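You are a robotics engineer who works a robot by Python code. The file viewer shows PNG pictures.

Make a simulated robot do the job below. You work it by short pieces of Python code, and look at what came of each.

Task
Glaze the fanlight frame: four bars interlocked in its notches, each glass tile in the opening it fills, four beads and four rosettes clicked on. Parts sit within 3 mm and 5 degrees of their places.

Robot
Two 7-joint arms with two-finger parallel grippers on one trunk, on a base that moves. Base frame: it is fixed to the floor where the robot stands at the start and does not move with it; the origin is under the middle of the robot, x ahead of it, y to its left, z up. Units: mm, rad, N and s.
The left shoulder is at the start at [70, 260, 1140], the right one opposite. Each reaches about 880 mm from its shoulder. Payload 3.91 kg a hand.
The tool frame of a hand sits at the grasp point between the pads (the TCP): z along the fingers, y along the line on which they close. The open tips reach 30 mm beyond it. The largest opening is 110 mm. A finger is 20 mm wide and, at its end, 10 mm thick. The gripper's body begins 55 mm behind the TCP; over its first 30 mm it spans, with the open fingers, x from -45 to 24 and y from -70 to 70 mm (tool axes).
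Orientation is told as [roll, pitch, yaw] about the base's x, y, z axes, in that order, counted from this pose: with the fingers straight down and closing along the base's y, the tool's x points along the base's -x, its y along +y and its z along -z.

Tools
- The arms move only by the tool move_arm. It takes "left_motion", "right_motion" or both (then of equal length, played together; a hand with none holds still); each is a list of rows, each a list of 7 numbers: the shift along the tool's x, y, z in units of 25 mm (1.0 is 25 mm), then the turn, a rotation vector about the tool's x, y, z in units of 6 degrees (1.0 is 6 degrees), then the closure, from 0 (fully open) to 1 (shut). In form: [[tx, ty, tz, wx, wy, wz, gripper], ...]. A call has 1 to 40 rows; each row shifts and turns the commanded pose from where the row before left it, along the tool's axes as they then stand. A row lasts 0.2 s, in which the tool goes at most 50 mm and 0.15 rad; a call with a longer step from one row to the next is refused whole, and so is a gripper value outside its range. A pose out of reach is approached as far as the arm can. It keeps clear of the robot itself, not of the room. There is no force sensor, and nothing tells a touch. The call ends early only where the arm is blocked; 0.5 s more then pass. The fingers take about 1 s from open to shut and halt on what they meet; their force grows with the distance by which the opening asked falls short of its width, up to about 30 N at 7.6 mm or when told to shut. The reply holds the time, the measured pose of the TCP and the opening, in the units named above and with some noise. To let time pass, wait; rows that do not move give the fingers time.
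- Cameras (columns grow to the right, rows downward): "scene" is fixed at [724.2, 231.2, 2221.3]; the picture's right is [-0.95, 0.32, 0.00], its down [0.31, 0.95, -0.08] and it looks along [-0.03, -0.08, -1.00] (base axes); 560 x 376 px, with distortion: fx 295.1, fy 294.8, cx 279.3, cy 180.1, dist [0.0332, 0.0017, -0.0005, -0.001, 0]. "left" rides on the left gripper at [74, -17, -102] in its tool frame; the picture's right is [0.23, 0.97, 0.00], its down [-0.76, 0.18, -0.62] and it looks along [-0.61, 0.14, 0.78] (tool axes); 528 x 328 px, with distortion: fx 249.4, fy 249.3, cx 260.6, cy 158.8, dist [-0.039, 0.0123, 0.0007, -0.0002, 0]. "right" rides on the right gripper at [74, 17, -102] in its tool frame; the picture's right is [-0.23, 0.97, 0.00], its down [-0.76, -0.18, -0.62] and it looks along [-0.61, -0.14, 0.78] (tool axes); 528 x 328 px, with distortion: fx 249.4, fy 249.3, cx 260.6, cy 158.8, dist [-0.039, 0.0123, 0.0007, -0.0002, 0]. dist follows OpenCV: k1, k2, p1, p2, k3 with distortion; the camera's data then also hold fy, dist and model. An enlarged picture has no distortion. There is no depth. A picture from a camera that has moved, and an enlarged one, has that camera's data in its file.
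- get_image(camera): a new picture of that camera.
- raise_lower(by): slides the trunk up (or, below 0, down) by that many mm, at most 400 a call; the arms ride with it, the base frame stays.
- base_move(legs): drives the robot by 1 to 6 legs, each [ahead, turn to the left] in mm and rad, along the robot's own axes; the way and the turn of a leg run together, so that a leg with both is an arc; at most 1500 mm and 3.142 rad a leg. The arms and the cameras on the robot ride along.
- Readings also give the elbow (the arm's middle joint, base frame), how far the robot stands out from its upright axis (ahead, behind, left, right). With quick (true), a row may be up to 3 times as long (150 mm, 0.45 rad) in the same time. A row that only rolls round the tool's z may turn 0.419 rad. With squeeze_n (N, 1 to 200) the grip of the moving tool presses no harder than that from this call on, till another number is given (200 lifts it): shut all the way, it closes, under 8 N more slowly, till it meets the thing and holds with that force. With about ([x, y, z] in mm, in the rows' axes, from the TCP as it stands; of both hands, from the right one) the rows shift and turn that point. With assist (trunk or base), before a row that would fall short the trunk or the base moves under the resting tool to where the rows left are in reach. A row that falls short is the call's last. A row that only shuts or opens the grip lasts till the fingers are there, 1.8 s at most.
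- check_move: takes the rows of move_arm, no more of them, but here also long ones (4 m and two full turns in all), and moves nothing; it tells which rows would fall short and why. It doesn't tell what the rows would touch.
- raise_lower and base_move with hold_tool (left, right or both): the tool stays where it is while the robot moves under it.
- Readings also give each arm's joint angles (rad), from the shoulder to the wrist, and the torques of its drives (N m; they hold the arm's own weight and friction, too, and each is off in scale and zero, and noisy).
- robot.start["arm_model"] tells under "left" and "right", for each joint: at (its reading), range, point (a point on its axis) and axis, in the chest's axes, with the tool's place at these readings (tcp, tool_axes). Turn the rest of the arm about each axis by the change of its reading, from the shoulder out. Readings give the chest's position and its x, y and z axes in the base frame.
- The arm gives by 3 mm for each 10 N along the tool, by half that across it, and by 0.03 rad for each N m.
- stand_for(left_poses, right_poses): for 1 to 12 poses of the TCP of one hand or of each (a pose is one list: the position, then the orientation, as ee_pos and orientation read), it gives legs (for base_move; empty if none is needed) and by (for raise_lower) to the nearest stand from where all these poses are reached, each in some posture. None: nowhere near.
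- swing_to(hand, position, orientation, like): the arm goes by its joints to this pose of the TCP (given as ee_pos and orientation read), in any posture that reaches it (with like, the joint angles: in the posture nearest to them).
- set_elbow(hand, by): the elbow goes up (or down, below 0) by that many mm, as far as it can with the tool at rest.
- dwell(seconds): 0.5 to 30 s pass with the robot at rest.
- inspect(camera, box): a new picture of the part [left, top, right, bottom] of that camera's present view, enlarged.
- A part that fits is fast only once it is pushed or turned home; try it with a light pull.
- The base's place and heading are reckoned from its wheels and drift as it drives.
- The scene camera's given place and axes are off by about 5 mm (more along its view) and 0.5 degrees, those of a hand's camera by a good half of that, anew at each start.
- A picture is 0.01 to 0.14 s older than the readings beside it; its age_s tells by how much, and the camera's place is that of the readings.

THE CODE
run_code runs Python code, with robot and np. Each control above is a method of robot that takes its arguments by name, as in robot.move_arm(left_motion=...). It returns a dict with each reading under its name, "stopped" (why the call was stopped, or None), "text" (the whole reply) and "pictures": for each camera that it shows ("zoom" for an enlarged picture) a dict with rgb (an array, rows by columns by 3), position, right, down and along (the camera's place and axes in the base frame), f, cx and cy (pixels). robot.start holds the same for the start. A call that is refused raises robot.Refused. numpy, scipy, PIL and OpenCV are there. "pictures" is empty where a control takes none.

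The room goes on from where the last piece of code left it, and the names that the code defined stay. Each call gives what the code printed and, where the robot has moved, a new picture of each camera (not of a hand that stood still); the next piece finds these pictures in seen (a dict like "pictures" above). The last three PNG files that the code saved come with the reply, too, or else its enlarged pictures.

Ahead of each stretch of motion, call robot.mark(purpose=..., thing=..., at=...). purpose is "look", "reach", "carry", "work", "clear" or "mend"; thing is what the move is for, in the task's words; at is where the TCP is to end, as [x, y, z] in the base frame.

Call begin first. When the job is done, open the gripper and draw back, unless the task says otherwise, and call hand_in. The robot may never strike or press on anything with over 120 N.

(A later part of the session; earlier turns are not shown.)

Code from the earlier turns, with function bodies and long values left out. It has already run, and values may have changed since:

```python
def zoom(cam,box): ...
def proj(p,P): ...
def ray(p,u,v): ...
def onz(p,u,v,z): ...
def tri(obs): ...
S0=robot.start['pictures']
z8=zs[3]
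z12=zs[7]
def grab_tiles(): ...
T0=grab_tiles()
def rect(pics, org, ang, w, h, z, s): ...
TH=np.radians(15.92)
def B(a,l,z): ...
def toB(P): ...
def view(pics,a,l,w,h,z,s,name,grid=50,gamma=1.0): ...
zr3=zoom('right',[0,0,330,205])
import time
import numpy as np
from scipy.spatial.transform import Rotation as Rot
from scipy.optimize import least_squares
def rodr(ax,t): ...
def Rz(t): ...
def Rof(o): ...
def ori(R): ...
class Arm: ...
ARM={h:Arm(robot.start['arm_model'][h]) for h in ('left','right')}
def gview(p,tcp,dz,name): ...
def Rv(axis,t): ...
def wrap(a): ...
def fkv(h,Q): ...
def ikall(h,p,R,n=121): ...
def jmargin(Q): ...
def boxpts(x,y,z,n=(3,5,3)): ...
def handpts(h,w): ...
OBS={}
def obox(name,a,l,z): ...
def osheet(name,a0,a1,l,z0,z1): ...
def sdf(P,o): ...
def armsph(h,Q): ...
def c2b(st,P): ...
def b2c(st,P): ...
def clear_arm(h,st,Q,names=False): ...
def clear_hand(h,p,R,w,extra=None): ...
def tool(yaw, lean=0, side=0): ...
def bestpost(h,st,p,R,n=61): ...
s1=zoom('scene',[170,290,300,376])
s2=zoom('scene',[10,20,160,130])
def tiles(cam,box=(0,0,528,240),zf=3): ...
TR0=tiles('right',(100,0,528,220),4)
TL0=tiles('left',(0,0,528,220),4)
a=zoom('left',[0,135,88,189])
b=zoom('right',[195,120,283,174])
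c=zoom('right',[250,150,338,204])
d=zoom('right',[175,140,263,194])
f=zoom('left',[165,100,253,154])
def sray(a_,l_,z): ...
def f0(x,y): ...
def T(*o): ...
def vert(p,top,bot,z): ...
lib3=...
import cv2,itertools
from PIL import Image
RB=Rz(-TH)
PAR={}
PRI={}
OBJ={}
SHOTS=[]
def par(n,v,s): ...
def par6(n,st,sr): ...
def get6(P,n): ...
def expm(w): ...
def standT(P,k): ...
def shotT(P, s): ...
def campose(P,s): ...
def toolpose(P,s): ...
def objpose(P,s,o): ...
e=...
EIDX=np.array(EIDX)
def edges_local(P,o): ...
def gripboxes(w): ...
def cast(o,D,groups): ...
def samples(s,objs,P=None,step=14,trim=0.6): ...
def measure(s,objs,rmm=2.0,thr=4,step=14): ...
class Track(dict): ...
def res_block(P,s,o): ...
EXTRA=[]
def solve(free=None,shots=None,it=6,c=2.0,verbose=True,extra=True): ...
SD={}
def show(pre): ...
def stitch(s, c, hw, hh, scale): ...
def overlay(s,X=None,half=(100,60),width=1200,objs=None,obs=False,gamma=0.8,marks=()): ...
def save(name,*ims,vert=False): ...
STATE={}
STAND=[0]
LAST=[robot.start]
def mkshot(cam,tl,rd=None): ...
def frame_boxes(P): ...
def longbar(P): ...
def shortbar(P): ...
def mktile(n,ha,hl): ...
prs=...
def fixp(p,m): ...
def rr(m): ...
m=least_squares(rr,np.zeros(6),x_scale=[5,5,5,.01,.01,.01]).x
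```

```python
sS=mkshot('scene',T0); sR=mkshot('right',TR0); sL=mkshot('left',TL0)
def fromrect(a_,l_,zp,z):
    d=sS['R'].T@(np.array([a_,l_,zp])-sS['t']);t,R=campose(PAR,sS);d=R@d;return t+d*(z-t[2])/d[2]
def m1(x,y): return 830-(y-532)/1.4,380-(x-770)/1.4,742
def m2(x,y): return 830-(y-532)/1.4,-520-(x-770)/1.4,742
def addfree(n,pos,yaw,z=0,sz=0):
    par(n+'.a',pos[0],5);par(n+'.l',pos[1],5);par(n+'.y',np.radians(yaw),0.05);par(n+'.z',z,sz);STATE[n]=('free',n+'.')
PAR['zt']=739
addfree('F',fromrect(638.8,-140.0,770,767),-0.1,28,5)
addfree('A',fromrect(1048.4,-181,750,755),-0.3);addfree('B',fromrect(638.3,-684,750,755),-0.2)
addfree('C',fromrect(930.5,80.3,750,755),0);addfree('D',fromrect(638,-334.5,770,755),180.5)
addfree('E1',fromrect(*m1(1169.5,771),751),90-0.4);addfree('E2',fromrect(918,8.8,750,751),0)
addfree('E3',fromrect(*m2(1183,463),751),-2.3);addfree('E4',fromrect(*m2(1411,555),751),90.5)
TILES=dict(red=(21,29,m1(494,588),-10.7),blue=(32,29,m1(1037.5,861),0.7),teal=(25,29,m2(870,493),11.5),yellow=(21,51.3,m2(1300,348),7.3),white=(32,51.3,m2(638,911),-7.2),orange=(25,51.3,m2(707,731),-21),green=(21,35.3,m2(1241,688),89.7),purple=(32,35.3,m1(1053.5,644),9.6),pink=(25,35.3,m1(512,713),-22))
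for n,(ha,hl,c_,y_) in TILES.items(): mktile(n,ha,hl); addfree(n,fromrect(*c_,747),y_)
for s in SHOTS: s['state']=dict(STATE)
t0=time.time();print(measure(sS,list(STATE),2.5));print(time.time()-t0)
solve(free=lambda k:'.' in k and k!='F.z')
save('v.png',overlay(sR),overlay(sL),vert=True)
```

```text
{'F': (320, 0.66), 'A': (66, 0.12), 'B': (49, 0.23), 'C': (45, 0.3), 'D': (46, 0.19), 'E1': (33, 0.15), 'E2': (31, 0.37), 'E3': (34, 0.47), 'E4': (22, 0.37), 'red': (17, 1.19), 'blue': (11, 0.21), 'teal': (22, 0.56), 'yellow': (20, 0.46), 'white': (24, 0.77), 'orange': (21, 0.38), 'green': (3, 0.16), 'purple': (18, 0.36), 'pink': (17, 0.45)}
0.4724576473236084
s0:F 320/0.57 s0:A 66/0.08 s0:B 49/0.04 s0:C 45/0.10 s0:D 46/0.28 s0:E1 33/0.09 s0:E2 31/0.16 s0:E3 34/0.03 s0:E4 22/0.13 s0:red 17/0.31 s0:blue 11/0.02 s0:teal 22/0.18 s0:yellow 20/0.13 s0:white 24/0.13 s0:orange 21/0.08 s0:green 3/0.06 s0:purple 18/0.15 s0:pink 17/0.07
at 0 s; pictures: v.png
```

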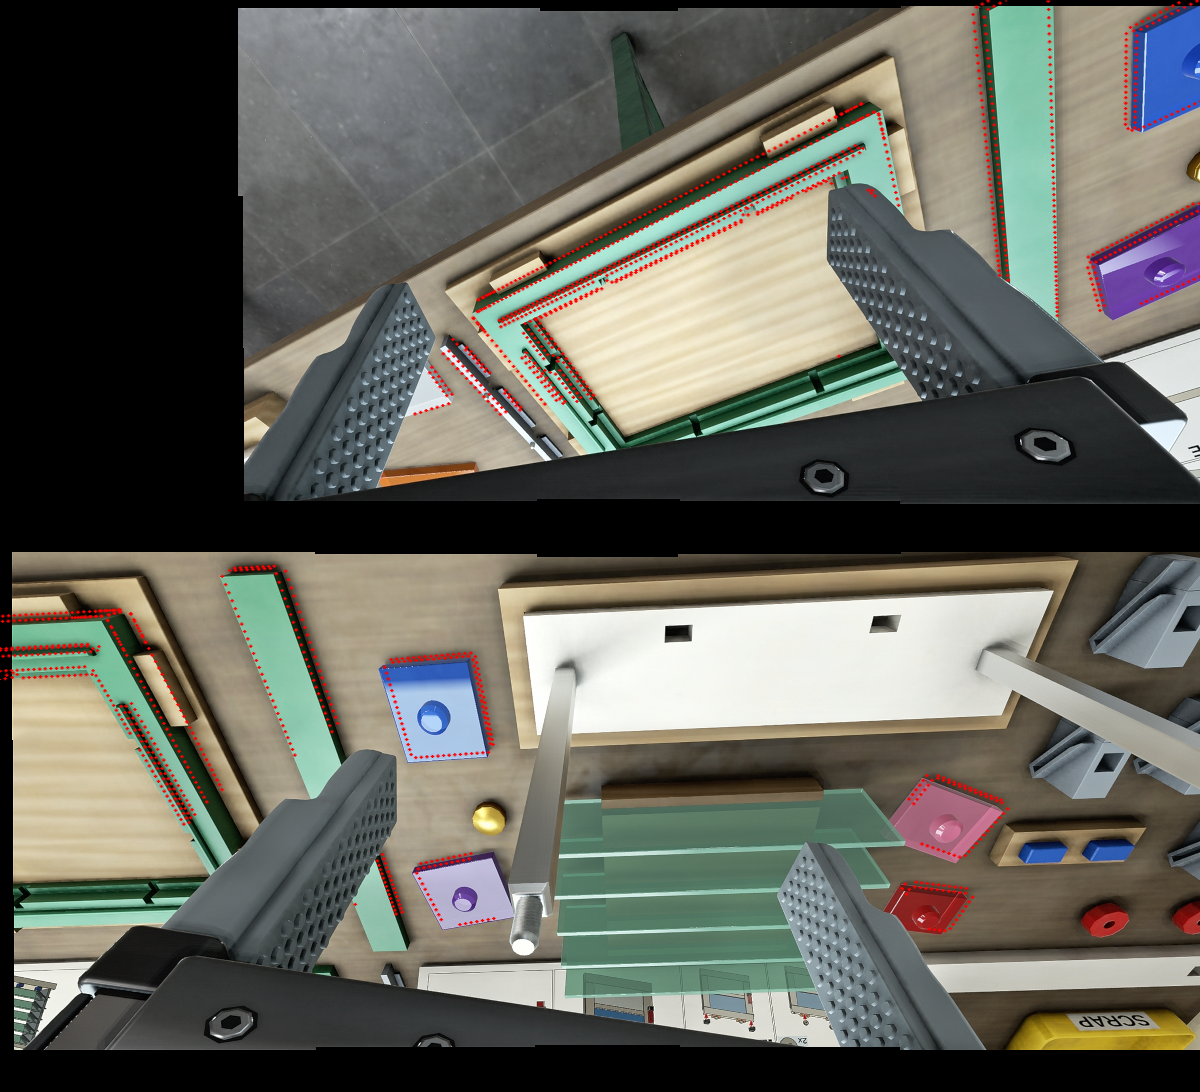

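```python
lib4=r'''
def gripboxes(w): return np.array([[-24.5,24.5,-60,60,-125,-53.5],[-11.5,11.5,w/2-1,w/2+14,-60,32.5],[-11.5,11.5,-w/2-14,-w/2+1,-60,32.5],[-12,12,w/2-1,w/2+19,-60,14],[-12,12,-w/2-19,-w/2+1,-60,14],[-17,17,w/2-2,w/2+22,-60,-46],[-17,17,-w/2-22,-w/2+2,-60,-46]],float)
def measure(s,objs,rmm=1.0,coarse=0,thr=4,step=14,together=False):
    names,S=samples(s,objs,step=step);obs={o:[] for o in objs};info={}
    best=np.full(len(S),-1);bm=np.zeros(len(S))
    for i,p in enumerate(s['tiles']):
        u=S[:,2]*p['f']+p['cx'];v=S[:,3]*p['f']+p['cy'];H,W=p['rgb'].shape[:2]
        m=np.minimum(np.minimum(u,W-1-u),np.minimum(v,H-1-v));m=np.where(m>9,m+p['f'],0);k=m>bm;best[k]=i;bm[k]=m[k]
    prof={}
    for i,p in enumerate(s['tiles']):
        idx=np.where(best==i)[0]
        if not len(idx): continue
        im=cv2.GaussianBlur(np.asarray(p['rgb']).astype(np.float32),(0,0),0.7);f=p['f']
        for j in idx:
            o,e,x,y,z,tx,ty,ln=S[j];r=max(2.0,rmm*f/z);rr=np.ceil(r+1.42*coarse*f/z)+3;off=np.arange(-rr,rr+.01,0.5);al=np.linspace(-.45,.45,7)*ln
            U=(x*f+p['cx']-ty*off[:,None]+tx*al).astype(np.float32);V=(y*f+p['cy']+tx*off[:,None]+ty*al).astype(np.float32)
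            pr=cv2.remap(im,U,V,cv2.INTER_LINEAR,borderMode=cv2.BORDER_REPLICATE).mean(1)
            prof[j]=(off[1:-1],np.sqrt(((pr[2:]-pr[:-2])**2).mean(1)),f,r)
    for grp in ([objs] if together else [[o] for o in objs]):
        J=[j for j in prof if names[int(S[j,0])] in grp];sh=np.zeros(2)
        if not J: continue
        if coarse:
            zm=np.median(S[J,4]);gx=np.arange(-coarse,coarse+.01,0.2)/zm;GX,GY=np.meshgrid(gx,gx);sc=0
            for j in J:
                of,g,f,r=prof[j];sc=sc+np.interp((-S[j,6]*GX+S[j,5]*GY)*f,of,np.sqrt(cv2.GaussianBlur(g[:,None],(1,0),0,sigmaY=max(1.5,0.6*f/zm))[:,0]))
            sc=sc*(1-0.08*(GX**2+GY**2)*zm**2/coarse**2);k=sc.argmax();sh=np.array([GX.flat[k],GY.flat[k]]);info[grp[0]]=np.round(sh*zm,1).tolist()
        for j in J:
            o,e,x,y,z,tx,ty,ln=S[j];of,g,f,r=prof[j];c=(-ty*sh[0]+tx*sh[1])*f
            pk=[k for k in np.where((abs(of-c)<=r)&(g>thr))[0] if 3<=k<len(g)-3 and g[k]>=g[k-1] and g[k]>g[k+1]]
            if not pk: continue
            k=max(pk,key=lambda k:g[k]**0.7*np.exp(-0.5*((of[k]-c)/(0.7*r))**2))
            w=np.clip(g[k-3:k+4]-0.5*g[k],0,None);d=(w@of[k-3:k+4])/w.sum()
            obs[names[int(o)]].append([e,x-ty*d/f,y+tx*d/f,z,np.hypot(0.6*z/f,0.12)*(1 if g[k]>10 else 1.6),d*z/f])
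    for o in objs: s['obs'][o]=np.array(obs[o]).reshape(-1,6)
    return ' '.join('%s:%d/%.2f%s'%(o,len(v),np.median(abs(s['obs'][o][:,5])),info.get(o,'')) for o,v in obs.items() if len(v))
def tipview(s,width=380,half=22):
    t,R=campose(PAR,s);tp,tR=toolpose(PAR,s);ims=[]
    for k in (-1,1):
        y=k*s['w']/2;M=np.array([[x,y,30] for x in np.linspace(-10,10,6)]+[[x,y,z] for x in (-10,10) for z in range(0,30,5)])@tR.T+tp
        ims.append(overlay(s,tp+tR@[0,y,22],(half,half),width,objs=[],marks=[M],gamma=0.6))
    return ims
'''
open('lib4.py','w').write(lib4); exec(lib4)
save('v.png',*tipview(sR),*tipview(sL))
print(measure(sR,['F','D','E1','blue','purple'],1.2,5)); print(measure(sL,['F','E1','blue','purple','pink','red'],1.2,7))
```

```text
F:505/0.58[1.2, -0.6] D:52/0.85[0.4, -1.0] E1:90/2.16[2.0, 0.0] blue:43/3.60[4.4, 1.2] purple:54/2.81[3.4, 1.4]
F:207/2.86[-3.4, 0.4] E1:84/1.56[0.0, 3.8] blue:66/3.63[-3.4, 3.4] purple:28/2.64[-2.0, 2.6] pink:39/5.57[-5.2, 4.2] red:22/4.08[-6.0, 3.4]
at 0 s; pictures: v.png
```

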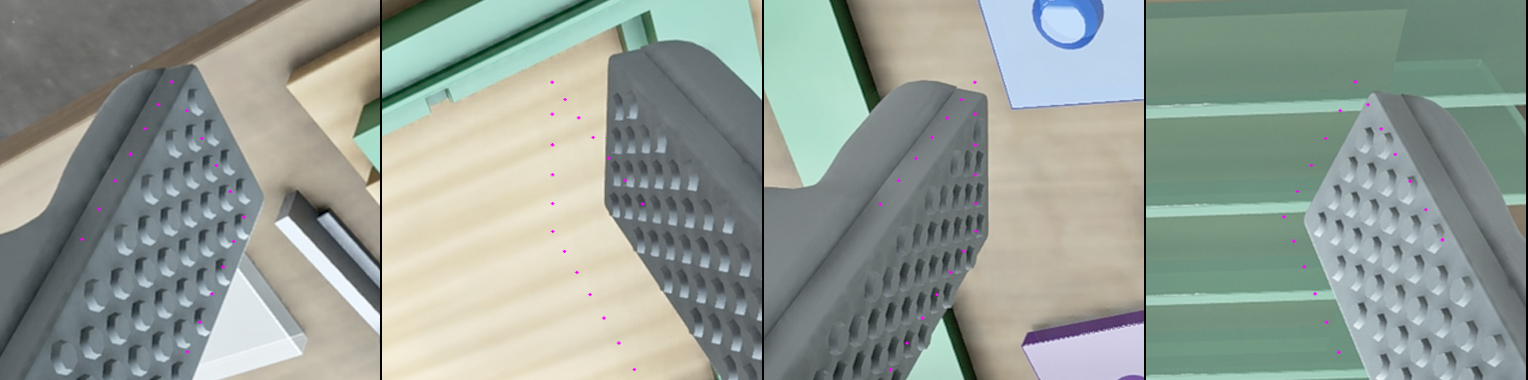

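```python
def ovmap(s,X,half,width):
    t,R=campose(PAR,s);C=(np.array(X,float)-t)@R;hw=width//2;return C[:2]/C[2],hw/(half[0]/C[2]),np.array([hw,int(hw*half[1]/half[0])])
par('g_o',0.5,1.0);par('g_x',10,0.7);par('g_z',30,0.4)
def tipcon(s,k,sx,xy,sig=0.2):
    def fn(P):
        t,R=campose(P,s);tp,tR=toolpose(P,s);C=(tp+tR@[sx*P['g_x'],k*(s['w']/2+P['g_o']),P['g_z']]-t)@R
        return (C[:2]/C[2]-xy)*C[2]/sig
    EXTRA.append(fn)
for s,k,pts in ((sR,-1,((195,66),(263,194))),(sR,1,((228,56),(224,208))),(sL,-1,((223,96),(223,241))),(sL,1,((229,92),(158,218)))):
    tp,tR=toolpose(PAR,s);c,sc,h=ovmap(s,tp+tR@[0,k*s['w']/2,22],(22,22),380)
    for sx,p_ in zip((1,-1),pts): tipcon(s,k,sx,(np.array(p_)-h)/sc+c)
solve(it=10)
for n in range(3):
    measure(sS,list(STATE),1.5 if n<2 else 0.9);measure(sR,['F','D','E1','blue','purple','white'],1.6 if n<2 else 0.9); measure(sL,['F','E1','blue','purple','pink','red'],1.6 if n<2 else 0.9)
    solve(it=8,verbose=n==2)
show(('scene_','left_','right_','zt','g_','F.'));show(('d_','b_','e_','t_'))
save('v.png',overlay(sR,[600,-260,766],(90,70),780),overlay(sS,[636,-180,766],(200,155),780))
```

```text
s0:F 320/0.27 s0:A 66/0.08 s0:B 49/0.05 s0:C 45/0.04 s0:D 46/0.14 s0:E1 33/0.22 s0:E2 31/0.17 s0:E3 34/0.03 s0:E4 22/0.12 s0:red 17/0.10 s0:blue 11/0.93 s0:teal 22/0.04 s0:yellow 20/0.04 s0:white 24/0.12 s0:orange 21/0.07 s0:green 3/0.05 s0:purple 18/0.25 s0:pink 17/0.20 r1:F 505/0.16 r1:D 52/0.05 r1:E1 90/0.13 r1:blue 43/0.11 r1:purple 54/0.20 l2:F 207/0.18 l2:E1 84/0.22 l2:blue 66/0.25 l2:purple 28/0.11 l2:pink 39/0.15 l2:red 22/0.09
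s0:F 306/0.15 s0:A 66/0.07 s0:B 68/0.05 s0:C 46/0.04 s0:D 43/0.18 s0:E1 32/0.15 s0:E2 31/0.18 s0:E3 34/0.03 s0:E4 35/0.16 s0:red 17/0.28 s0:blue 11/0.28 s0:teal 22/0.05 s0:yellow 18/0.02 s0:white 27/0.10 s0:orange 21/0.06 s0:green 3/0.07 s0:purple 18/0.19 s0:pink 16/0.10 r1:F 433/0.08 r1:D 51/0.06 r1:E1 79/0.11 r1:blue 46/0.15 r1:purple 53/0.13 r1:white 9/0.28 l2:F 242/0.06 l2:E1 77/0.12 l2:blue 63/0.18 l2:purple 31/0.06 l2:pink 38/0.17 l2:red 20/0.10
scene_0=-3.20(3.00) scene_1=2.50(2.33) scene_2=7.29(1.67) scene_3=-0.0018(0.0016) scene_4=0.0028(0.0020) scene_5=-0.0009(0.0009) left_0=-2.09(0.24) left_1=-1.77(0.36) left_2=-2.69(1.28) left_3=-0.0069(0.0014) left_4=0.0002(0.0013) left_5=0.0026(0.0010) right_0=-4.65(0.24) right_1=1.53(0.37) right_2=1.76(1.26) right_3=-0.0051(0.0014) right_4=0.0011(0.0013) right_5=-0.0009(0.0010) zt=741.88(1.30) F.a=640.83(0.69) F.l=-134.83(0.44) F.y=-0.0066(0.0010) F.z=27.86(0.22) g_o=1.36(0.47) g_x=9.72(0.11) g_z=29.97(0.39)
d_Ha=112.82(0.15) d_Hl=149.82(0.19) d_Ra=87.01(0.12) d_Rl=123.97(0.16) d_Ia=81.00(0.13) d_Il=117.86(0.17) d_Na=92.51(0.24) d_Nl=130.40(2.00) d_nw=3.51(0.09) d_n1=-39.80(0.14) d_n2=32.14(0.18) d_m1=-48.93(0.19) d_m2=60.93(0.17) d_T=19.67(0.14) d_D=12.08(0.13) d_Dn=15.87(0.25) d_ra=97.50(0.13) d_rl=133.57(0.18) d_rw=0.00(0.06) d_rh=3.47(0.15) d_rLa=66.70(2.00) d_rLl=136.70(2.00) b_bw=2.97(0.08) b_bh=15.42(0.40) b_fw=7.91(0.08) b_fh=3.13(0.44) b_f0=-0.25(0.45) b_LL=128.86(0.33) b_LS=91.68(0.51) b_FL=117.08(0.79) b_FS=80.00(0.36) b_bn=3.50(0.23) b_bd=7.87(0.86) b_fg=8.74(0.47) b_pr=2.40(0.00) b_ph=7.00(0.00) e_w=16.01(0.06) e_h=9.78(0.18) e_L=149.87(0.20) e_S=80.46(0.24) t_h=9.63(0.12) t_reda=20.48(0.24) t_redl=28.62(0.18) t_bluea=31.71(0.08) t_bluel=28.61(0.10) t_teala=24.98(0.21) t_teall=29.06(0.20) t_yellowa=20.37(1.86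) t_yellowl=50.85(0.21) t_whitea=32.40(0.27) t_whitel=50.76(0.19) t_orangea=25.01(1.86) t_orangel=51.17(0.20) t_greena=21.00(2.00) t_greenl=35.71(1.86) t_purplea=31.55(0.10) t_purplel=34.54(0.18) t_pinka=24.95(0.12) t_pinkl=35.03(0.14)
at 0 s; pictures: v.png
```

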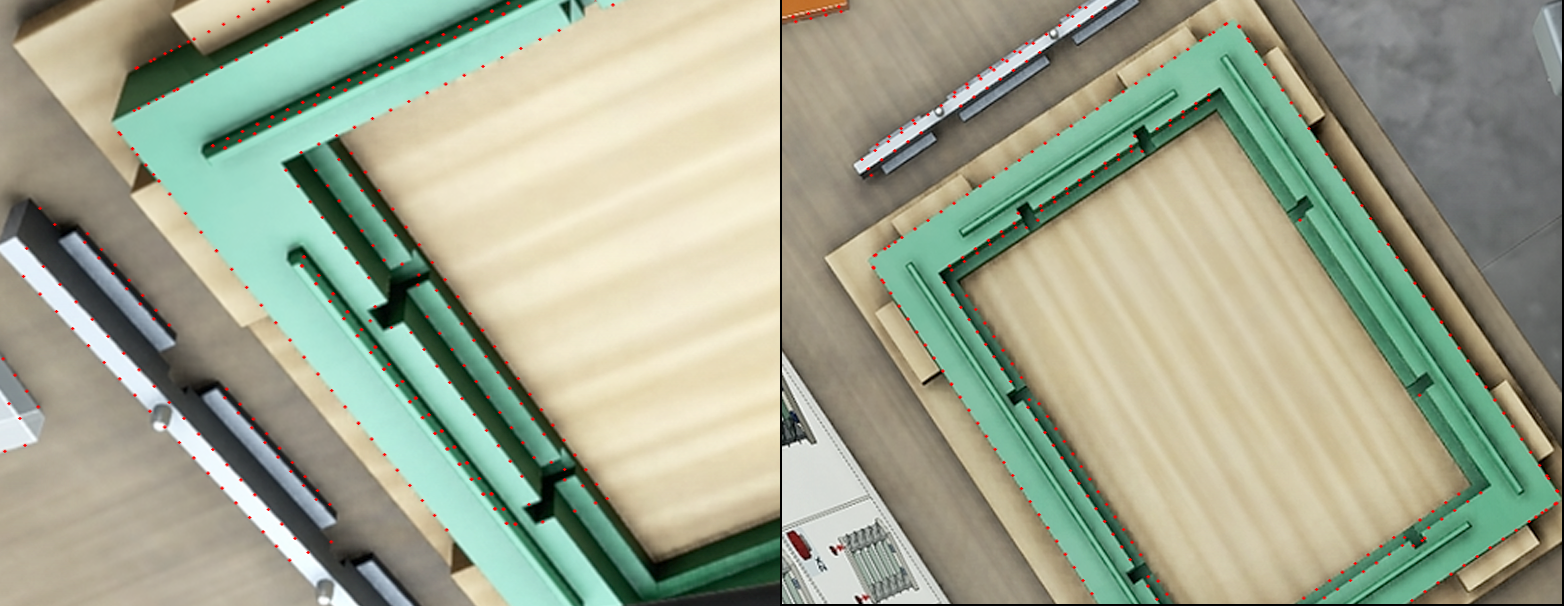

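```python
for k,v,s_ in (('d_rw',1.5,0.15),('d_rh',4,0.5),('d_ra',97,0.3),('d_rl',134,0.3),('d_Nl',129.5,0.5),('d_rLa',66,1),('d_rLl',136,1),('b_bh',16,0.3),('b_fh',4,0.3),('b_f0',0,0),('b_LL',129,0.5),('b_LS',92,0.5)): par(k,v,s_)
for n in range(2):
    measure(sS,list(STATE),0.9);measure(sR,['F','D','E1','blue','purple','white'],0.9); measure(sL,['F','E1','blue','purple','pink','red'],0.9)
    solve(it=8,verbose=False)
show(('zt','F.','d_r','t_h'))
def zat(s,X,zf=6):
    W,H=(560,376) if s['cam']=='scene' else (528,328);t,R=campose(PAR,s);C=(np.array(X,float)-t)@R
    p=dict(S0[s['cam']]);p.update(position=np.zeros(3),right=np.array([1.,0,0]),down=np.array([0,1.,0]),along=np.array([0,0,1.]));u,v=proj(p,C);w,h=int(W/zf),int(H/zf)
    x=int(np.clip(u-w/2,0,W-w));y=int(np.clip(v-h/2,0,H-h));z=zoom(s['cam'],[x,y,x+w,y+h]);s['tiles'].append(z);return z
def opos(o,s=None): return objpose(PAR,s or dict(state=STATE),o)
ims=[]
for s,o in ((sR,'blue'),(sR,'purple'),(sL,'pink'),(sL,'blue')):
    X=opos(o)[0]+[0,0,12];zat(s,X);ims.append(overlay(s,X,(22,22),380,objs=[],gamma=0.7))
X=fromrect(680.5,208.5,742,750);print(X);ims2=[]
for s in (sR,sL,sS): zat(s,X);ims2.append(overlay(s,X,(22,22),380,objs=[],gamma=0.7))
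X=opos('D')[0]+[-32,0,18];zat(sR,X);ims2.append(overlay(sR,X,(15,15),380,objs=[],gamma=0.7))
save('v.png',np.hstack(ims),np.hstack(ims2),vert=True)
```

```text
zt=741.63(1.27) d_ra=96.54(0.11) d_rl=133.91(0.15) d_rw=1.1699(0.0503) d_rh=3.75(0.15) d_rLa=66.00(1.00) d_rLl=136.21(0.28) t_h=9.66(0.12) F.a=641.23(0.67) F.l=-135.05(0.41) F.y=-0.0067(0.0010) F.z=27.75(0.21)
[683.3 210.9 750. ]
at 0 s; pictures: v.png
```

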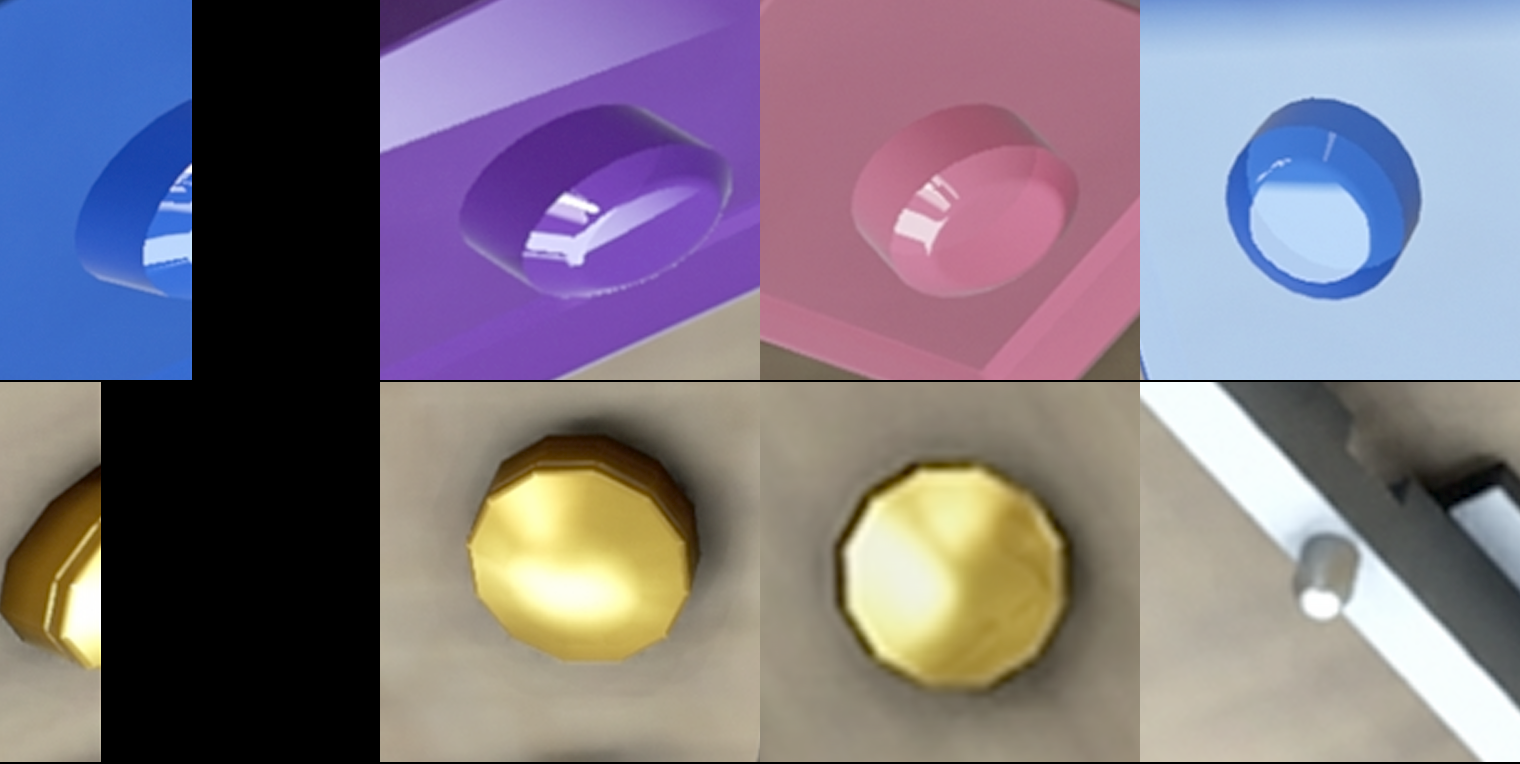

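```python
def hgt(base,top):
    b_=fromrect(*base,742);zs=np.arange(745,1100,1.);e=[np.linalg.norm(fromrect(*top,z)[:2]-b_[:2]) for z in zs];k=np.argmin(e);return b_,zs[k],round(e[k],1)
print('post',hgt(m1(903,899),m1(838,947)),hgt(m1(535,899),m1(398,946)))
for nm,b1,t1 in (('LV left',m2(111,551),m2(132,274)),('LV right',m2(705,555),m2(853,278)),('SS left',m1(555,516),m1(401,231)),('SS right',m1(1146,520),m1(1121,236))):
    b_=fromrect(*b1,744);print(nm,b_,[fromrect(*t1,z) for z in (990,1005,1020)])
print('bases',fromrect(*m2(111,280),744),fromrect(*m1(1148,249),744))
print('plates',fromrect(*m2(829,603),750),[fromrect(*m2(x,y),z) for x,y in ((892,603),(1259,603),(1259,708)) for z in (850,)])
print('prof',hgt(m2(865,330),m2(1000,279)),hgt(m2(1010,350),m2(1182,306)),fromrect(*m2(1229,279),950))
print('edge',fromrect(*m1(10,998),742),fromrect(*m2(1500,1016),742),fromrect(*m1(700,133),742),fromrect(*m2(1500,150),742))
ROS=dict(R1=fromrect(680.5,208.5,742,751),R2=fromrect(*m2(681,605),751),R3=fromrect(*m2(1173,345),751),R4=fromrect(*m1(479,355),751))
print(ROS); print({o:np.r_[opos(o)[0],np.degrees(PAR[o+'.y'])] for o in STATE})
```

```text
post (array([570.6, 288.1, 742. ]), np.float64(962.0), np.float64(0.5)) (array([570.4, 550.3, 742. ]), np.float64(971.0), np.float64(1.6))
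LV left [818.3 -44.6 744. ] [array([972.7, -45.6, 990. ]), array([ 970.2,  -44.7, 1005. ]), array([ 967.6,  -43.9, 1020. ])]
LV right [ 815.7 -466.   744. ] [array([ 970.4, -471.4,  990. ]), array([ 967.9, -465.3, 1005. ]), array([ 965.3, -459.3, 1020. ])]
SS left [843.  535.5 744. ] [array([998.2, 541.2, 990. ]), array([ 995.3,  534.8, 1005. ]), array([ 992.4,  528.5, 1020. ])]
SS right [840.3 115.2 744. ] [array([995.2, 114.7, 990. ]), array([ 992.4,  113.6, 1005. ]), array([ 989.5,  112.5, 1020. ])]
bases [1010.8  -44.5  744. ] [1032.8  113.9  744. ]
plates [ 781.6 -551.5  750. ] [array([ 780.3, -553.7,  850. ]), array([ 780.4, -794.8,  850. ]), array([ 711.4, -794.8,  850. ])]
prof (array([ 975.6, -580.1,  742. ]), np.float64(945.0), np.float64(1.9)) (array([ 961.5, -682.9,  742. ]), np.float64(958.0), np.float64(2.6)) [ 976.6 -716.5  950. ]
edge [499.5 924.7 742. ] [  488.9 -1030.4   742. ] [1115.7  433.   742. ] [ 1103.4 -1030.    742. ]
{'R1': array([683.4, 210.8, 751. ]), 'R2': array([ 780.1, -446.8,  751. ]), 'R3': array([ 963.8, -793.5,  751. ]), 'R4': array([956.5, 586.9, 751. ])}
{'F': array([ 641.2, -135. ,  769.4,   -0.4]), 'A': array([1048. , -174.3,  741.6,   -0.6]), 'B': array([ 642. , -672. ,  741.6,   -0.5]), 'C': array([931. ,  84. , 741.6,   0.1]), 'D': array([ 639.5, -331.6,  741.6,  180.5]), 'E1': array([663. ,  98.3, 741.6,  89.3]), 'E2': array([918.3,  13.4, 741.6,  -0.4]), 'E3': array([ 881. , -799.6,  741.6,   -2.5]), 'E4': array([ 816. , -960.8,  741.6,   90.6]), 'red': array([792. , 577.8, 741.6, -11.8]), 'blue': array([598.9, 191.1, 741.6,   1.6]), 'teal': array([ 859.9, -579.5,  741.6,   11.7]), 'yellow': array([ 962.1, -883.6,  741.6,    7.3]), 'white': array([ 564.9, -415.9,  741.6,   -8.5]), 'orange': array([ 691.5, -464.6,  741.6,  -21.5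]), 'green': array([ 722.3, -837.6,  741.6,   89.4]), 'purple': array([752.4, 180.2, 741.6,   9.8]), 'pink': array([703. , 563.9, 741.6, -22.5])}
at 0 s; pictures: none, as the robot has not moved
```

```python
obox('table',(494,1112),(-1190,927),(705,742))
osheet('LV',817,969,(-44,-466),744,1006); osheet('SS',841,994,(114,536),744,1006)
obox('LVb',(817,1011),(-44,-466),(740,746)); obox('SSb',(841,1033),(114,536),(740,746))
obox('post1',(562,579),(542,559),(740,975)); obox('post2',(562,579),(280,297),(740,975))
obox('plates',(708,783),(-550,-798),(740,857)); obox('slats',(662,818),(263,500),(740,820))
obox('prof1',(958,988),(-578,-612),(740,958)); obox('prof2',(958,992),(-680,-718),(740,958))
obox('cradle',(514,586),(-512,-852),(740,800)); obox('tray',(514,752),(-890,-1150),(740,805))
obox('sill',(1072,1400),(-900,510),(930,1000)); obox('wall',(1128,1400),(-2000,2000),(0,2500)); obox('wallL',(-2000,1400),(945,1100),(0,2500))
def hray(s,p,u,v):
    t,R=campose(PAR,s);return t,R@np.array([(u-p['cx'])/p['f'],(v-p['cy'])/p['f'],1])
def hz(s,p,u,v,z): t,d=hray(s,p,u,v);return t+d*(z-t[2])/d[2]
print('leg',hz(sR,zr3,426,22,0),hz(sR,zr3,440,20,0))
CELL=dict(red=(-65,94),blue=(-4,94),teal=(61,94),yellow=(-65,6),white=(-4,6),orange=(61,6),green=(-65,-88),purple=(-4,-88),pink=(61,-88))
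Fp,FR=opos('F')
def fpt(x,y,z): return Fp+FR@np.array([x,y,z])
def zs(h,st,p,Rs,Z=(1000,1080,1160,1240,1320)): return [max(int(bestpost(h,list(st)+[z],p,R,41)[0]) for R in Rs) for z in Z]
anyy=[tool(0),tool(90),tool(180)]
for st in ([205,-58,np.radians(-16)],[205,-40,np.radians(-8)],[225,20,np.radians(-15)]):
    print(st)
    for nm,h,p,Rs in (('A','left',[1041,-56,780],[tool(-90,-25,-12),tool(90,25,12)]),('Apl','left',fpt(32,118,20),[tool(-90,-25),tool(90,25),tool(-90,25)]),('C','left',[855,84,779],[tool(0,12)]),('Cpl','left',fpt(-70,61,22),[tool(0,12)]),('red','left',[792,578,783],anyy),('blue','left',[599,191,783],anyy),('pinkpl','left',fpt(61,-88,30),anyy),('greenpl','left',fpt(-65,-88,30),anyy),('B','right',[642,-672,780],[tool(90),tool(-90)]),('Bpl','right',fpt(-40,0,22),[tool(90),tool(-90)]),('Dpl','right',fpt(0,-49,22),[tool(0),tool(180)]),('orange','right',[691,-465,783],anyy),('orpl','right',fpt(61,6,30),anyy),('teal','right',[860,-580,783],anyy),('tealpl','right',fpt(61,94,30),anyy)):
        print('  ',nm,zs(h,st,p,Rs),end='')
    print()
for R in (tool(-90,-25,-12),tool(-90,25,12),tool(-90,25,-12),tool(90,25,12),tool(90,-25,12),tool(90,-25,-12)): print(R[:,2]*100,R[:,0]*100)
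```

```text
leg [ 518.8 -145.2    0. ] [ 531.8 -112.7    0. ]
[205, -58, np.float64(-0.2792526803190927)]
   A [-999, -999, -999, -999, -999]   Apl [47, 60, 85, 108, 125]   C [24, 38, 59, 61, 61]   Cpl [19, 30, 45, 45, 65]   red [76, 76, 74, 81, -999]   blue [-999, -999, 21, 22, 24]   pinkpl [31, 35, 34, 27, 9]   greenpl [25, 28, 27, 22, 12]   B [51, 51, 51, 51, 51]   Bpl [31, 33, 33, 29, 19]   Dpl [45, 45, 45, 42, 32]   orange [65, 68, 68, 68, 68]   orpl [18, 22, 20, 11, -6]   teal [-999, -999, -999, -999, -999]   tealpl [-999, -999, -999, -999, -999]
[205, -40, np.float64(-0.13962634015954636)]
   A [-999, -999, -999, -999, -999]   Apl [65, 87, 99, 103, 103]   C [33, 46, 61, 61, 61]   Cpl [30, 30, 30, 31, 44]   red [57, 74, 74, 64, -999]   blue [4, 17, 22, 21, 23]   pinkpl [0, 3, 0, -999, -999]   greenpl [1, 4, 2, -4, -20]   B [51, 51, 51, 51, 51]   Bpl [56, 57, 57, 55, 50]   Dpl [69, 71, 72, 70, 64]   orange [59, 68, 68, 68, 68]   orpl [46, 50, 50, 45, 33]   teal [35, 43, -999, -999, -999]   tealpl [19, 23, 21, 12, -4]
[225, 20, np.float64(-0.2617993877991494)]
   A [-999, -999, -999, -999, -999]   Apl [55, 73, 98, 113, 104]   C [2, 15, 33, 61, 61]   Cpl [21, 21, 22, 22, 39]   red [88, 89, 87, 89, 89]   blue [-999, -999, 18, 23, 24]   pinkpl [0, 2, -2, -999, -999]   greenpl [-2, 0, -2, -14, -32]   B [51, 51, 51, 51, 51]   Bpl [59, 59, 59, 59, 55]   Dpl [72, 74, 74, 72, 66]   orange [59, 68, 68, 68, 68]   orpl [47, 51, 51, 47, 35]   teal [-999, -999, -999, -999, -999]   tealpl [21, 25, 24, 16, 0]
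[ 20.8  41.3 -88.7] [-0.  90.6 42.3]
[-20.8 -41.3 -88.7] [ -0.   90.6 -42.3]
[ 20.8 -41.3 -88.7] [ -0.   90.6 -42.3]
[ 20.8  41.3 -88.7] [ -0.  -90.6 -42.3]
[ 20.8 -41.3 -88.7] [ -0.  -90.6  42.3]
[-20.8 -41.3 -88.7] [ -0.  -90.6  42.3]
at 0 s; pictures: none, as the robot has not moved
```

```python
def Apose(yaw,lean,side,lg=-69):
    R=tool(yaw,lean,side); tip=np.array([1049,lg,751.5+4]); return tip-R[:,2]*30,R
for st in ([208,-58,np.radians(-16)],[210,-78,np.radians(-25)],[215,-30,np.radians(-25)]):
    print(st)
    for y_,le,si in ((-90,25,-12),(-90,30,-15),(-90,35,-15),(-90,30,-20),(90,-25,12),(90,-30,15),(90,-35,15)):
        p,R=Apose(y_,le,si); o=[]
        for z in (1000,1080,1160,1240):
            s_,q=bestpost('left',st+[z],p,R); o.append((int(s_),clear_arm('left',st+[z],q,True)[1][0]) if q is not None else None)
        print('  ',y_,le,si,clear_hand('left',p,R,20),o)
```

```text
[208, -58, np.float64(-0.2792526803190927)]
   -90 25 -12 (np.float64(20.6), 'sill') [(14, 'sill'), (16, 'sill'), None, None]
   -90 30 -15 (np.float64(25.2), 'sill') [(19, 'SS'), (18, 'SS'), None, None]
   -90 35 -15 (np.float64(26.2), 'LVb') [(10, 'SS'), (9, 'SS'), None, None]
   -90 30 -20 (np.float64(25.3), 'LVb') [(16, 'SS'), (16, 'SS'), (18, 'SS'), None]
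   90 -25 12 (np.float64(20.6), 'sill') [(14, 'sill'), (16, 'sill'), None, None]
   90 -30 15 (np.float64(25.2), 'sill') [(19, 'SS'), (18, 'SS'), None, None]
   90 -35 15 (np.float64(25.1), 'sill') [(10, 'SS'), (9, 'SS'), None, None]
[210, -78, np.float64(-0.4363323129985824)]
   -90 25 -12 (np.float64(20.6), 'sill') [(13, 'sill'), (14, 'sill'), (14, 'sill'), None]
   -90 30 -15 (np.float64(25.2), 'sill') [(12, 'table'), (19, 'SS'), (19, 'SS'), (18, 'SS')]
   -90 35 -15 (np.float64(26.2), 'LVb') [(10, 'SS'), (10, 'SS'), (9, 'SS'), (8, 'SS')]
   -90 30 -20 (np.float64(25.3), 'LVb') [(12, 'LV'), (16, 'SS'), (16, 'SS'), (16, 'SS')]
   90 -25 12 (np.float64(20.6), 'sill') [(13, 'sill'), (14, 'sill'), (14, 'sill'), None]
   90 -30 15 (np.float64(25.2), 'sill') [(12, 'table'), (19, 'SS'), (19, 'SS'), (18, 'SS')]
   90 -35 15 (np.float64(25.1), 'sill') [(10, 'SS'), (10, 'SS'), (9, 'SS'), (8, 'SS')]
[215, -30, np.float64(-0.4363323129985824)]
   -90 25 -12 (np.float64(20.6), 'sill') [(15, 'sill'), (15, 'sill'), (15, 'sill'), None]
   -90 30 -15 (np.float64(25.2), 'sill') [(12, 'table'), (19, 'SS'), (18, 'SS'), (18, 'SS')]
   -90 35 -15 (np.float64(26.2), 'LVb') [(10, 'SS'), (10, 'SS'), (9, 'SS'), (7, 'SS')]
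   -90 30 -20 (np.float64(25.3), 'LVb') [(9, 'SS'), (16, 'SS'), (16, 'SS'), (16, 'SS')]
   90 -25 12 (np.float64(20.6), 'sill') [(15, 'sill'), (15, 'sill'), (15, 'sill'), None]
   90 -30 15 (np.float64(25.2), 'sill') [(12, 'table'), (19, 'SS'), (18, 'SS'), (18, 'SS')]
   90 -35 15 (np.float64(25.1), 'sill') [(10, 'SS'), (10, 'SS'), (9, 'SS'), (7, 'SS')]
at 0 s; pictures: none, as the robot has not moved
```

```python
w1=zoom('left',[440,200,528,328]); w2=zoom('scene',[370,230,470,340]); w3=zoom('right',[0,230,110,328])
def gm(p,g): return (255*(p['rgb']/255.)**g).astype(np.uint8)
save('v.png',gm(w1,0.7),gm(w2,0.5),gm(w3,0.7))
```

```text
at 0 s; pictures: v.png
```

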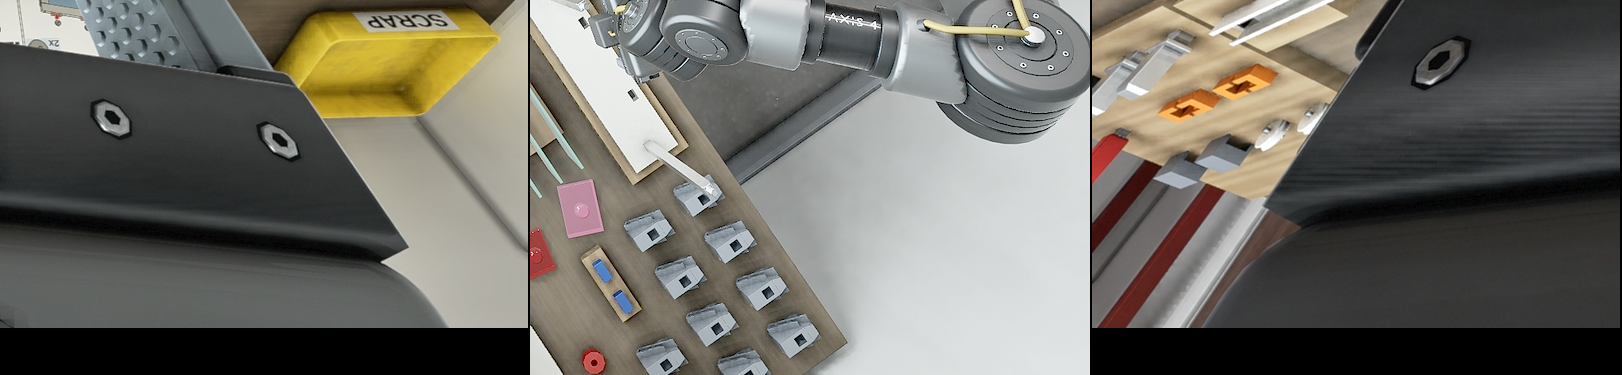

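```python
for uv in ((423,127),(527,249)):
    t,d=hray(sL,w1,*uv); print([ (t+d*(l_-t[1])/d[1]) for l_ in (935,950,965)])
print([hz(sS,w2,*uv,0) for uv in ((195,164),(208,180),(213,186))],[hz(sS,w2,213,186,z) for z in (60,80,100)])
for z in (850,900,950,1000): print(z,hz(sS,s1,413,280,z),hz(sS,s1,430,303,z),hz(sS,s1,482,260,z),hz(sS,s1,330,0,z),hz(sS,s2,291,205,z),hz(sS,s2,330,167,z))
```

```text
[array([1131.7,  935. ,  754.1]), array([1147.5,  950. ,  745.3]), array([1163.2,  965. ,  736.5])]
[array([1128. ,  935. ,  880.6]), array([1143.6,  950. ,  874.8]), array([1159.3,  965. ,  869. ])]
[array([364.5, 938. ,   0. ]), array([361.3, 980.5,   0. ]), array([359.8, 996.6,   0. ])] [array([370.7, 970.2,  60. ]), array([374.3, 961.4,  80. ]), array([378. , 952.6, 100. ])]
850 [1176.8  532.7  850. ] [1175.  561.  850.] [1107.7  556.2  850. ] [1092.2  254.1  850. ] [1165.6 -953.9  850. ] [1092.6 -970.   850. ]
900 [1161.6  514.1  900. ] [1159.9  541.3  900. ] [1095.1  536.7  900. ] [1080.1  245.6  900. ] [1150.8 -918.1  900. ] [1080.5 -933.6  900. ]
950 [1146.4  495.4  950. ] [1144.8  521.6  950. ] [1082.4  517.2  950. ] [1068.   237.2  950. ] [1136.1 -882.3  950. ] [1068.4 -897.3  950. ]
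1000 [1131.2  476.7 1000. ] [1129.7  501.9 1000. ] [1069.7  497.6 1000. ] [1055.9  228.7 1000. ] [1121.3 -846.5 1000. ] [1056.3 -860.9 1000. ]
at 0 s; pictures: none, as the robot has not moved
```

```python
obox('sill',(1072,1400),(-900,520),(915,965)); obox('wall',(1138,1400),(-2000,2000),(0,2500))
np.set_printoptions(precision=2,suppress=True,linewidth=170)
def fam(h,st,p,R,thr=15,n=5):
    Q=ikall(h,b2c(st,np.array(p,float)),Rz(-st[2])@R,81)
    if not len(Q): print('   none');return
    c=clear_arm(h,st,Q);m=jmargin(Q);k=(c>thr)&(m>0.1)&(Q[:,1]<1.6);Q=Q[k];c=c[k];m=m[k]
    if not len(Q): print('   none good');return
    E=c2b(st,fkv(h,Q)['E']);o=np.argsort(E[:,2])
    for i in o[np.linspace(0,len(o)-1,n).astype(int)]: print('   ',Q[i],int(c[i]),E[i].round())
st=[208,-58,np.radians(-16),1160]
for nm,h,p,R in (('B',"right",[642,-672,780],tool(90)),('Bpl','right',fpt(-40,0,22),tool(90)),('D','right',[640,-332,780],tool(-90+90)),('Dpl','right',fpt(0,-49,22),tool(180)),('Apl','left',fpt(32,118,20),tool(-90,25)),('C','left',[855,84,779],tool(0,12)),('red','left',[792,578,783],tool(0)),('pinkpl','left',fpt(61,-88,30),tool(0))):
    print(nm);fam(h,st,p,R,n=4)
for z in (1080,1120):
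    print('A',z);fam('left',st[:3]+[z],*Apose(-90,26,-20),thr=8,n=6)
```

```text
B
    [ 1.37  0.76 -1.6   0.99 -1.35 -0.03 -0.04] 51 [ 417. -635. 1099.]
    [1.53 0.03 2.   1.08 1.17 0.16 1.71] 51 [ 554. -469. 1131.]
    [1.61 0.07 2.21 1.14 0.99 0.29 1.58] 51 [ 551. -479. 1158.]
    [1.71 0.13 2.46 1.21 0.73 0.41 1.4 ] 51 [ 542. -497. 1187.]
Bpl
    [ 1.46 -0.11 -1.82  1.7  -1.35 -0.14  1.53] 34 [ 579. -360. 1113.]
    [ 1.58 -0.15 -1.98  1.73 -1.17 -0.05  1.59] 31 [ 582. -349. 1151.]
    [ 1.69 -0.2  -2.12  1.75 -0.99  0.01  1.65] 24 [ 582. -330. 1187.]
    [ 1.79 -0.27 -2.26  1.77 -0.8   0.07  1.71] 15 [ 578. -307. 1217.]
D
    [ 1.43  0.35 -1.76  1.7  -1.35 -0.17  2.64] 97 [ 522. -525. 1102.]
    [ 1.57  0.31 -2.02  1.74 -1.13 -0.07  2.7 ] 93 [ 534. -514. 1148.]
    [ 1.7   0.23 -2.25  1.76 -0.91  0.01  2.78] 84 [ 544. -492. 1189.]
    [ 1.8   0.14 -2.46  1.78 -0.69  0.07  2.86] 72 [ 553. -461. 1223.]
Dpl
    [ 1.46 -0.   -1.8   1.61 -1.35 -0.12 -0.23] 49 [ 573. -401. 1112.]
    [ 1.62 -0.06 -2.04  1.66 -1.09  0.01 -0.14] 43 [ 579. -383. 1165.]
    [ 1.76 -0.14 -2.26  1.69 -0.84  0.1  -0.04] 32 [ 579. -354. 1209.]
    [ 1.87 -0.25 -2.46  1.72 -0.58  0.17  0.07] 17 [ 574. -317. 1244.]
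Apl
    [ 1.04  0.75 -1.29  2.07 -1.2  -0.34  1.4 ] 17 [ 662.  329. 1016.]
    [ 1.28  0.77 -1.67  2.09 -0.95 -0.3   1.44] 63 [ 683.  326. 1073.]
    [ 1.54  0.7  -2.08  2.1  -0.66 -0.27  1.49] 112 [ 702.  304. 1136.]
    [ 1.74  0.57 -2.44  2.11 -0.36 -0.25  1.55] 129 [ 714.  263. 1192.]
C
    [ 0.46  0.13 -0.09  1.64  0.29 -1.9   0.05] 15 [546. 165. 837.]
    [ 1.39  0.67 -1.69  1.52 -1.24 -0.32  2.68] 61 [ 703.  288. 1099.]
    [ 1.55  0.63 -2.    1.56 -1.06 -0.21  2.77] 61 [ 712.  276. 1141.]
    [ 1.7   0.54 -2.32  1.59 -0.84 -0.1   2.89] 61 [ 718.  249. 1184.]
red
    [ 0.6   0.78  1.04  0.76 -1.06 -1.79  0.13] 17 [574. 403. 961.]
    [ 0.66  0.96  0.71  0.46 -1.35 -1.48  0.51] 15 [ 572.  442. 1015.]
    [ 1.35  1.19 -1.84  0.64 -1.2   0.32  1.37] 85 [ 596.  456. 1115.]
    [ 1.64  1.19 -2.45  0.84 -0.91  0.53  1.67] 89 [ 595.  459. 1147.]
pinkpl
    [ 1.68 -0.18 -2.17  1.34 -0.99  0.24 -2.88] 28 [ 675.  -16. 1182.]
    [ 1.73 -0.21 -2.27  1.36 -0.88  0.29 -2.82] 24 [ 669.  -24. 1197.]
    [ 1.77 -0.24 -2.36  1.38 -0.77  0.33 -2.75] 20 [ 662.  -33. 1211.]
    [ 1.81 -0.28 -2.45  1.4  -0.66  0.37 -2.69] 15 [ 654.  -42. 1222.]
A 1080
    [ 1.45  0.19 -1.54  0.35 -0.95  0.19  0.55] 15 [ 719.  110. 1035.]
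    [ 1.48  0.24 -1.75  0.5  -0.84  0.28  0.76] 18 [ 722.  128. 1042.]
    [ 1.52  0.26 -1.92  0.59 -0.73  0.35  0.92] 15 [ 724.  136. 1051.]
    [ 1.56  0.26 -2.07  0.66 -0.62  0.4   1.06] 12 [ 724.  140. 1060.]
    [ 1.59  0.26 -2.21  0.7  -0.51  0.43  1.19] 10 [ 725.  141. 1068.]
    [ 1.63  0.25 -2.38  0.75 -0.36  0.47  1.35] 8 [ 725.  139. 1078.]
A 1120
    [ 1.4   0.13 -1.77  0.25 -0.8   0.38  0.67] 12 [ 711.   89. 1051.]
    [ 1.43  0.19 -1.87  0.41 -0.73  0.37  0.81] 16 [ 716.  110. 1057.]
    [ 1.46  0.21 -2.02  0.51 -0.62  0.41  0.97] 14 [ 719.  122. 1064.]
    [ 1.49  0.22 -2.16  0.58 -0.51  0.44  1.11] 11 [ 721.  127. 1072.]
    [ 1.52  0.22 -2.29  0.62 -0.4   0.46  1.25] 9 [ 722.  128. 1079.]
    [ 1.54  0.21 -2.42  0.65 -0.29  0.48  1.37] 8 [ 722.  128. 1085.]
at 0 s; pictures: none, as the robot has not moved
```

```python
lib5=r'''
from scipy.spatial.transform import Slerp
def o2w(p,R=None):
    t,Q=standT(PAR,STAND[0]);return (Q@RB@np.array(p,float)+t, None if R is None else Q@RB@R)
def w2o(p,R=None):
    t,Q=standT(PAR,STAND[0]);return (RB.T@Q.T@(np.array(p,float)-t), None if R is None else RB.T@Q.T@R)
def meas_o(h): r=LAST[0];return np.array(r[h+'_ee_pos'],float),Rof(r[h+'_orientation'])
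def cur(h): return o2w(*meas_o(h))
def curst():
    r=LAST[0];ax=np.array(r['chest axes']).T;p,R=o2w(r['chest position'],ax);return [p[0],p[1],np.arctan2(R[1,0],R[0,0]),p[2]]
CMD={};GRIP={'left':0.,'right':0.};HELD={'left':None,'right':None};LOG=[]
def resync(*hs):
    for h in hs or ('left','right'): CMD[h]=meas_o(h)
def cmd(h): return o2w(*CMD[h])
def rv(R): return Rot.from_matrix(R).as_rotvec()
def path(P0,wps,v=42.,w=0.13,rad=40.,vend=0.3):
    pts=[P0]+[(np.array(x[0],float),x[1]) for x in wps];n=len(pts)-1
    def lin(i,t): return pts[i][0]+t*(pts[i+1][0]-pts[i][0]),pts[i][1]@expm(t*rv(pts[i][1].T@pts[i+1][1]))
    def mix(A,Bq,t): return A[0]+t*(Bq[0]-A[0]),A[1]@expm(t*rv(A[1].T@Bq[1]))
    L=[max(np.linalg.norm(pts[i+1][0]-pts[i][0]),200*np.linalg.norm(rv(pts[i][1].T@pts[i+1][1])),1e-6) for i in range(n)]
    rd=[0]+[wps[i][2] if len(wps[i])>2 else rad for i in range(n-1)]+[0];D=[];U=[]
    for i in range(n):
        t0=min(rd[i]/L[i],.5);t1=1-min(rd[i+1]/L[i],.5)
        for t in np.linspace(t0,t1,12): D.append(lin(i,t));U.append(i+t)
        if i<n-1:
            t2=min(rd[i+1]/L[i+1],.5);A=lin(i,t1);C=lin(i+1,t2)
            for t in np.linspace(0,1,10)[1:-1]: D.append(mix(mix(A,pts[i+1],t),mix(pts[i+1],C,t),t));U.append(i+t1+t*(1-t1+t2))
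    ds=np.array([max(np.linalg.norm(b[0]-a[0])/v,np.linalg.norm(rv(a[1].T@b[1]))/w,1e-9) for a,b in zip(D,D[1:])]);s=np.r_[0,np.cumsum(ds)]
    N=1
    while True:
        k=np.arange(N);sp=np.minimum(1,np.minimum(0.4+0.35*k,vend+0.3*(N-1-k)))
        if sp.sum()>=s[-1]: break
        N+=1
    out=[];uu=[]
    for x in np.cumsum(sp)/sp.sum()*s[-1]:
        i=min(np.searchsorted(s,x,side='right')-1,len(ds)-1);t=(x-s[i])/ds[i];out.append(mix(D[i],D[i+1],min(t,1)));uu.append(U[i])
    return out,np.array(uu)
def torows(P0,poses,g):
    rows=[];p,R=P0
    for (q,Q),gi in zip(poses,g):
        rows.append([*(R.T@(q-p)/25),*(np.degrees(rv(R.T@Q))/6),float(gi)]);p,R=q,Q
    return [[float(x) for x in r] for r in rows]
def predict(h,poses,w,st=None,q=None,extra=None,verbose=True):
    st=st or curst();q=np.array(LAST[0][h+'_joint angles']) if q is None else q;Qs=[];err=0
    for p,R in poses:
        q,e=ARM[h].ik(b2c(st,p),Rz(-st[2])@R,q,lim=0.05);Qs.append(q);err=max(err,e)
    Qs=np.array(Qs);c,nm=clear_arm(h,st,Qs,True);i=c.argmin();ch=[clear_hand(h,p,R,wi,extra) for (p,R),wi in zip(poses,np.broadcast_to(w,len(poses)))];j=np.argmin([x[0] for x in ch])
    if verbose: print(' %s %d rows; arm %.0f %s@%d; hand %.0f %s@%d; ikerr %.1f; jm %.2f; q'%(h,len(poses),c[i],nm[i],i,*ch[j],j,err,jmargin(Qs).min()),np.round(q,2))
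    return Qs
def heldpts(h):
    o=HELD[h]
    if o is None or o not in STATE or STATE[o][0]!='held': return None
    k=STATE[o];v=get6(PAR,k[1]);E=edges_local(PAR,o);X=np.vstack([E[:,0]+t*(E[:,1]-E[:,0]) for t in np.linspace(0,1,9)]);return X@(expm(v[3:])@k[3]).T+k[2]+v[:3]
def mark(purpose,thing,p): robot.mark(purpose=purpose,thing=thing,at=[float(x) for x in w2o(p)[0]])
def after(r,hs=()):
    LAST[0]=r
    if r['stopped']: print('STOPPED',r['stopped'])
    for h in hs:
        p,R=cur(h);pc,Rc=cmd(h);q=np.array(r[h+'_joint angles']);c,nm=clear_arm(h,curst(),q,True)
        print(' t=%.1f %s at'%(r['time'],h),np.round(p,1),'err',np.round(p-pc,1),np.round(rv(R@Rc.T)*1e3,1),'w',r[h+'_width'],'q',np.round(q,2),'clr %.0f %s'%(c[0],nm[0]))
    LOG.append(r['text'])
def go(left=None,right=None,dry=False,squeeze=None,check=True):
    # each: dict(wps=[(p,R[,rad])], w=opening mm or None, wfrom/wto=path fraction in waypoint units, v=mm/row, pre/post=rows)
    M={};PS={}
    for h,m in (('left',left),('right',right)):
        if m is None: continue
        poses,uu=path(cmd(h),m['wps'],m.get('v',42.),m.get('om',0.13),m.get('rad',40.),m.get('vend',0.3))
        g1=GRIP[h] if m.get('w') is None else float(np.clip(1-m['w']/110.,0,1));g=np.where(uu>=m.get('wfrom',0),g1,GRIP[h])
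        poses=[cmd(h)]*m.get('pre',0)+poses+[poses[-1]]*m.get('post',0);g=np.r_[[g1 if m.get('wfrom',0)==0 else GRIP[h]]*m.get('pre',0),g,[g1]*m.get('post',0)]
        if check: predict(h,poses,np.maximum(110*(1-g),6),extra=heldpts(h))
        PS[h]=poses;M[h]=torows(cmd(h),poses,g)
    n=max(len(x) for x in M.values())
    for h in M: M[h]+=[[0.]*6+[M[h][-1][6]]]*(n-len(M[h]))
    assert n<=40,n
    kw={h+'_motion':M[h] for h in M}
    if check:
        t=robot.check_move(**kw)['text']
        if dry or 'short' in t.replace('no row','') and 'would fall' in t: print(' check:',t)
        if 'would fall short' in t and not dry: raise Exception('would fall short')
    if dry: return PS
    if squeeze: kw['squeeze_n']=squeeze
    r=robot.move_arm(**kw)
    for h in M: CMD[h]=w2o(*PS[h][-1]);GRIP[h]=M[h][-1][6]
    after(r,list(M))
    if r['stopped']: resync(*M)
    return r
def grip(h,w,squeeze=None):
    g=float(np.clip(1-w/110.,0,1));kw={h+'_motion':[[0.]*6+[g]]}
    if squeeze: kw['squeeze_n']=squeeze
    r=robot.move_arm(**kw);GRIP[h]=g;after(r,[h]);return r
def newstand():
    k=STAND[0]+1;old=get6(PAR,'st%d_'%(k-1)) if k>1 else np.zeros(6)
    for i,sg in enumerate((8,8,0.7,0.001,0.001,0.015)): par('st%d_%d'%(k,i),old[i] if i in(0,1,5) else 0,sg)
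    STAND[0]=k
def shot(cam,box=None,zf=3):
    if cam=='scene':
        tl=tiles('scene',box or (236,118,326,210),6)
    else: tl=tiles(cam,box or (0,0,528,215),zf)
    return mkshot(cam,tl)
'''
open('lib5.py','w').write(lib5); exec(lib5)
resync(); print(curst())
print(robot.check_move(right_motion=[[0,0,-1,0,0,0,0]]))
st=[208,-59,np.radians(-15.92),1220]
p0=(c2b(st,np.array([456.6,4.4,-126.2])),tool(-15.92))
P_,u_=path(p0,[([642,-672,880],tool(89.5))]);Q=predict('right',P_,30,st=st)
P_,u_=path(P_[-1],[([642,-672,780],tool(89.5))]);Q=predict('right',P_,30,st=st,q=Q[-1])
P_,u_=path(P_[-1],[([642,-672,900],tool(89.5)),(fpt(-40,0,130),tool(89.5)),(fpt(-40,0,22),tool(89.5))]);Q=predict('right',P_,30,st=st,q=Q[-1])
```

```text
[np.float64(0.4530706341711505), np.float64(0.49469889877758116), np.float64(-0.27785641691749724), np.float64(1140.9)]
{'stopped': None, 'text': 'every row is in reach', 'every row is in reach': '', 'pictures': {}}
 right 17 rows; arm 15 trunk@9; hand 45 plates@16; ikerr 646.0; jm 0.05; q [ 1.79 -0.23 -2.52  2.45 -1.39 -0.6  -2.95]
 right 5 rows; arm 24 trunk@0; hand 9 plates@3; ikerr 660.1; jm 0.05; q [ 1.7  -0.2  -2.52  2.45 -1.39 -0.63 -2.95]
 right 20 rows; arm 6 trunk@16; hand 9 plates@0; ikerr 656.5; jm 0.05; q [ 1.58 -0.35 -2.52  2.46 -1.39 -1.17 -2.95]
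at 0 s; pictures: scene
```

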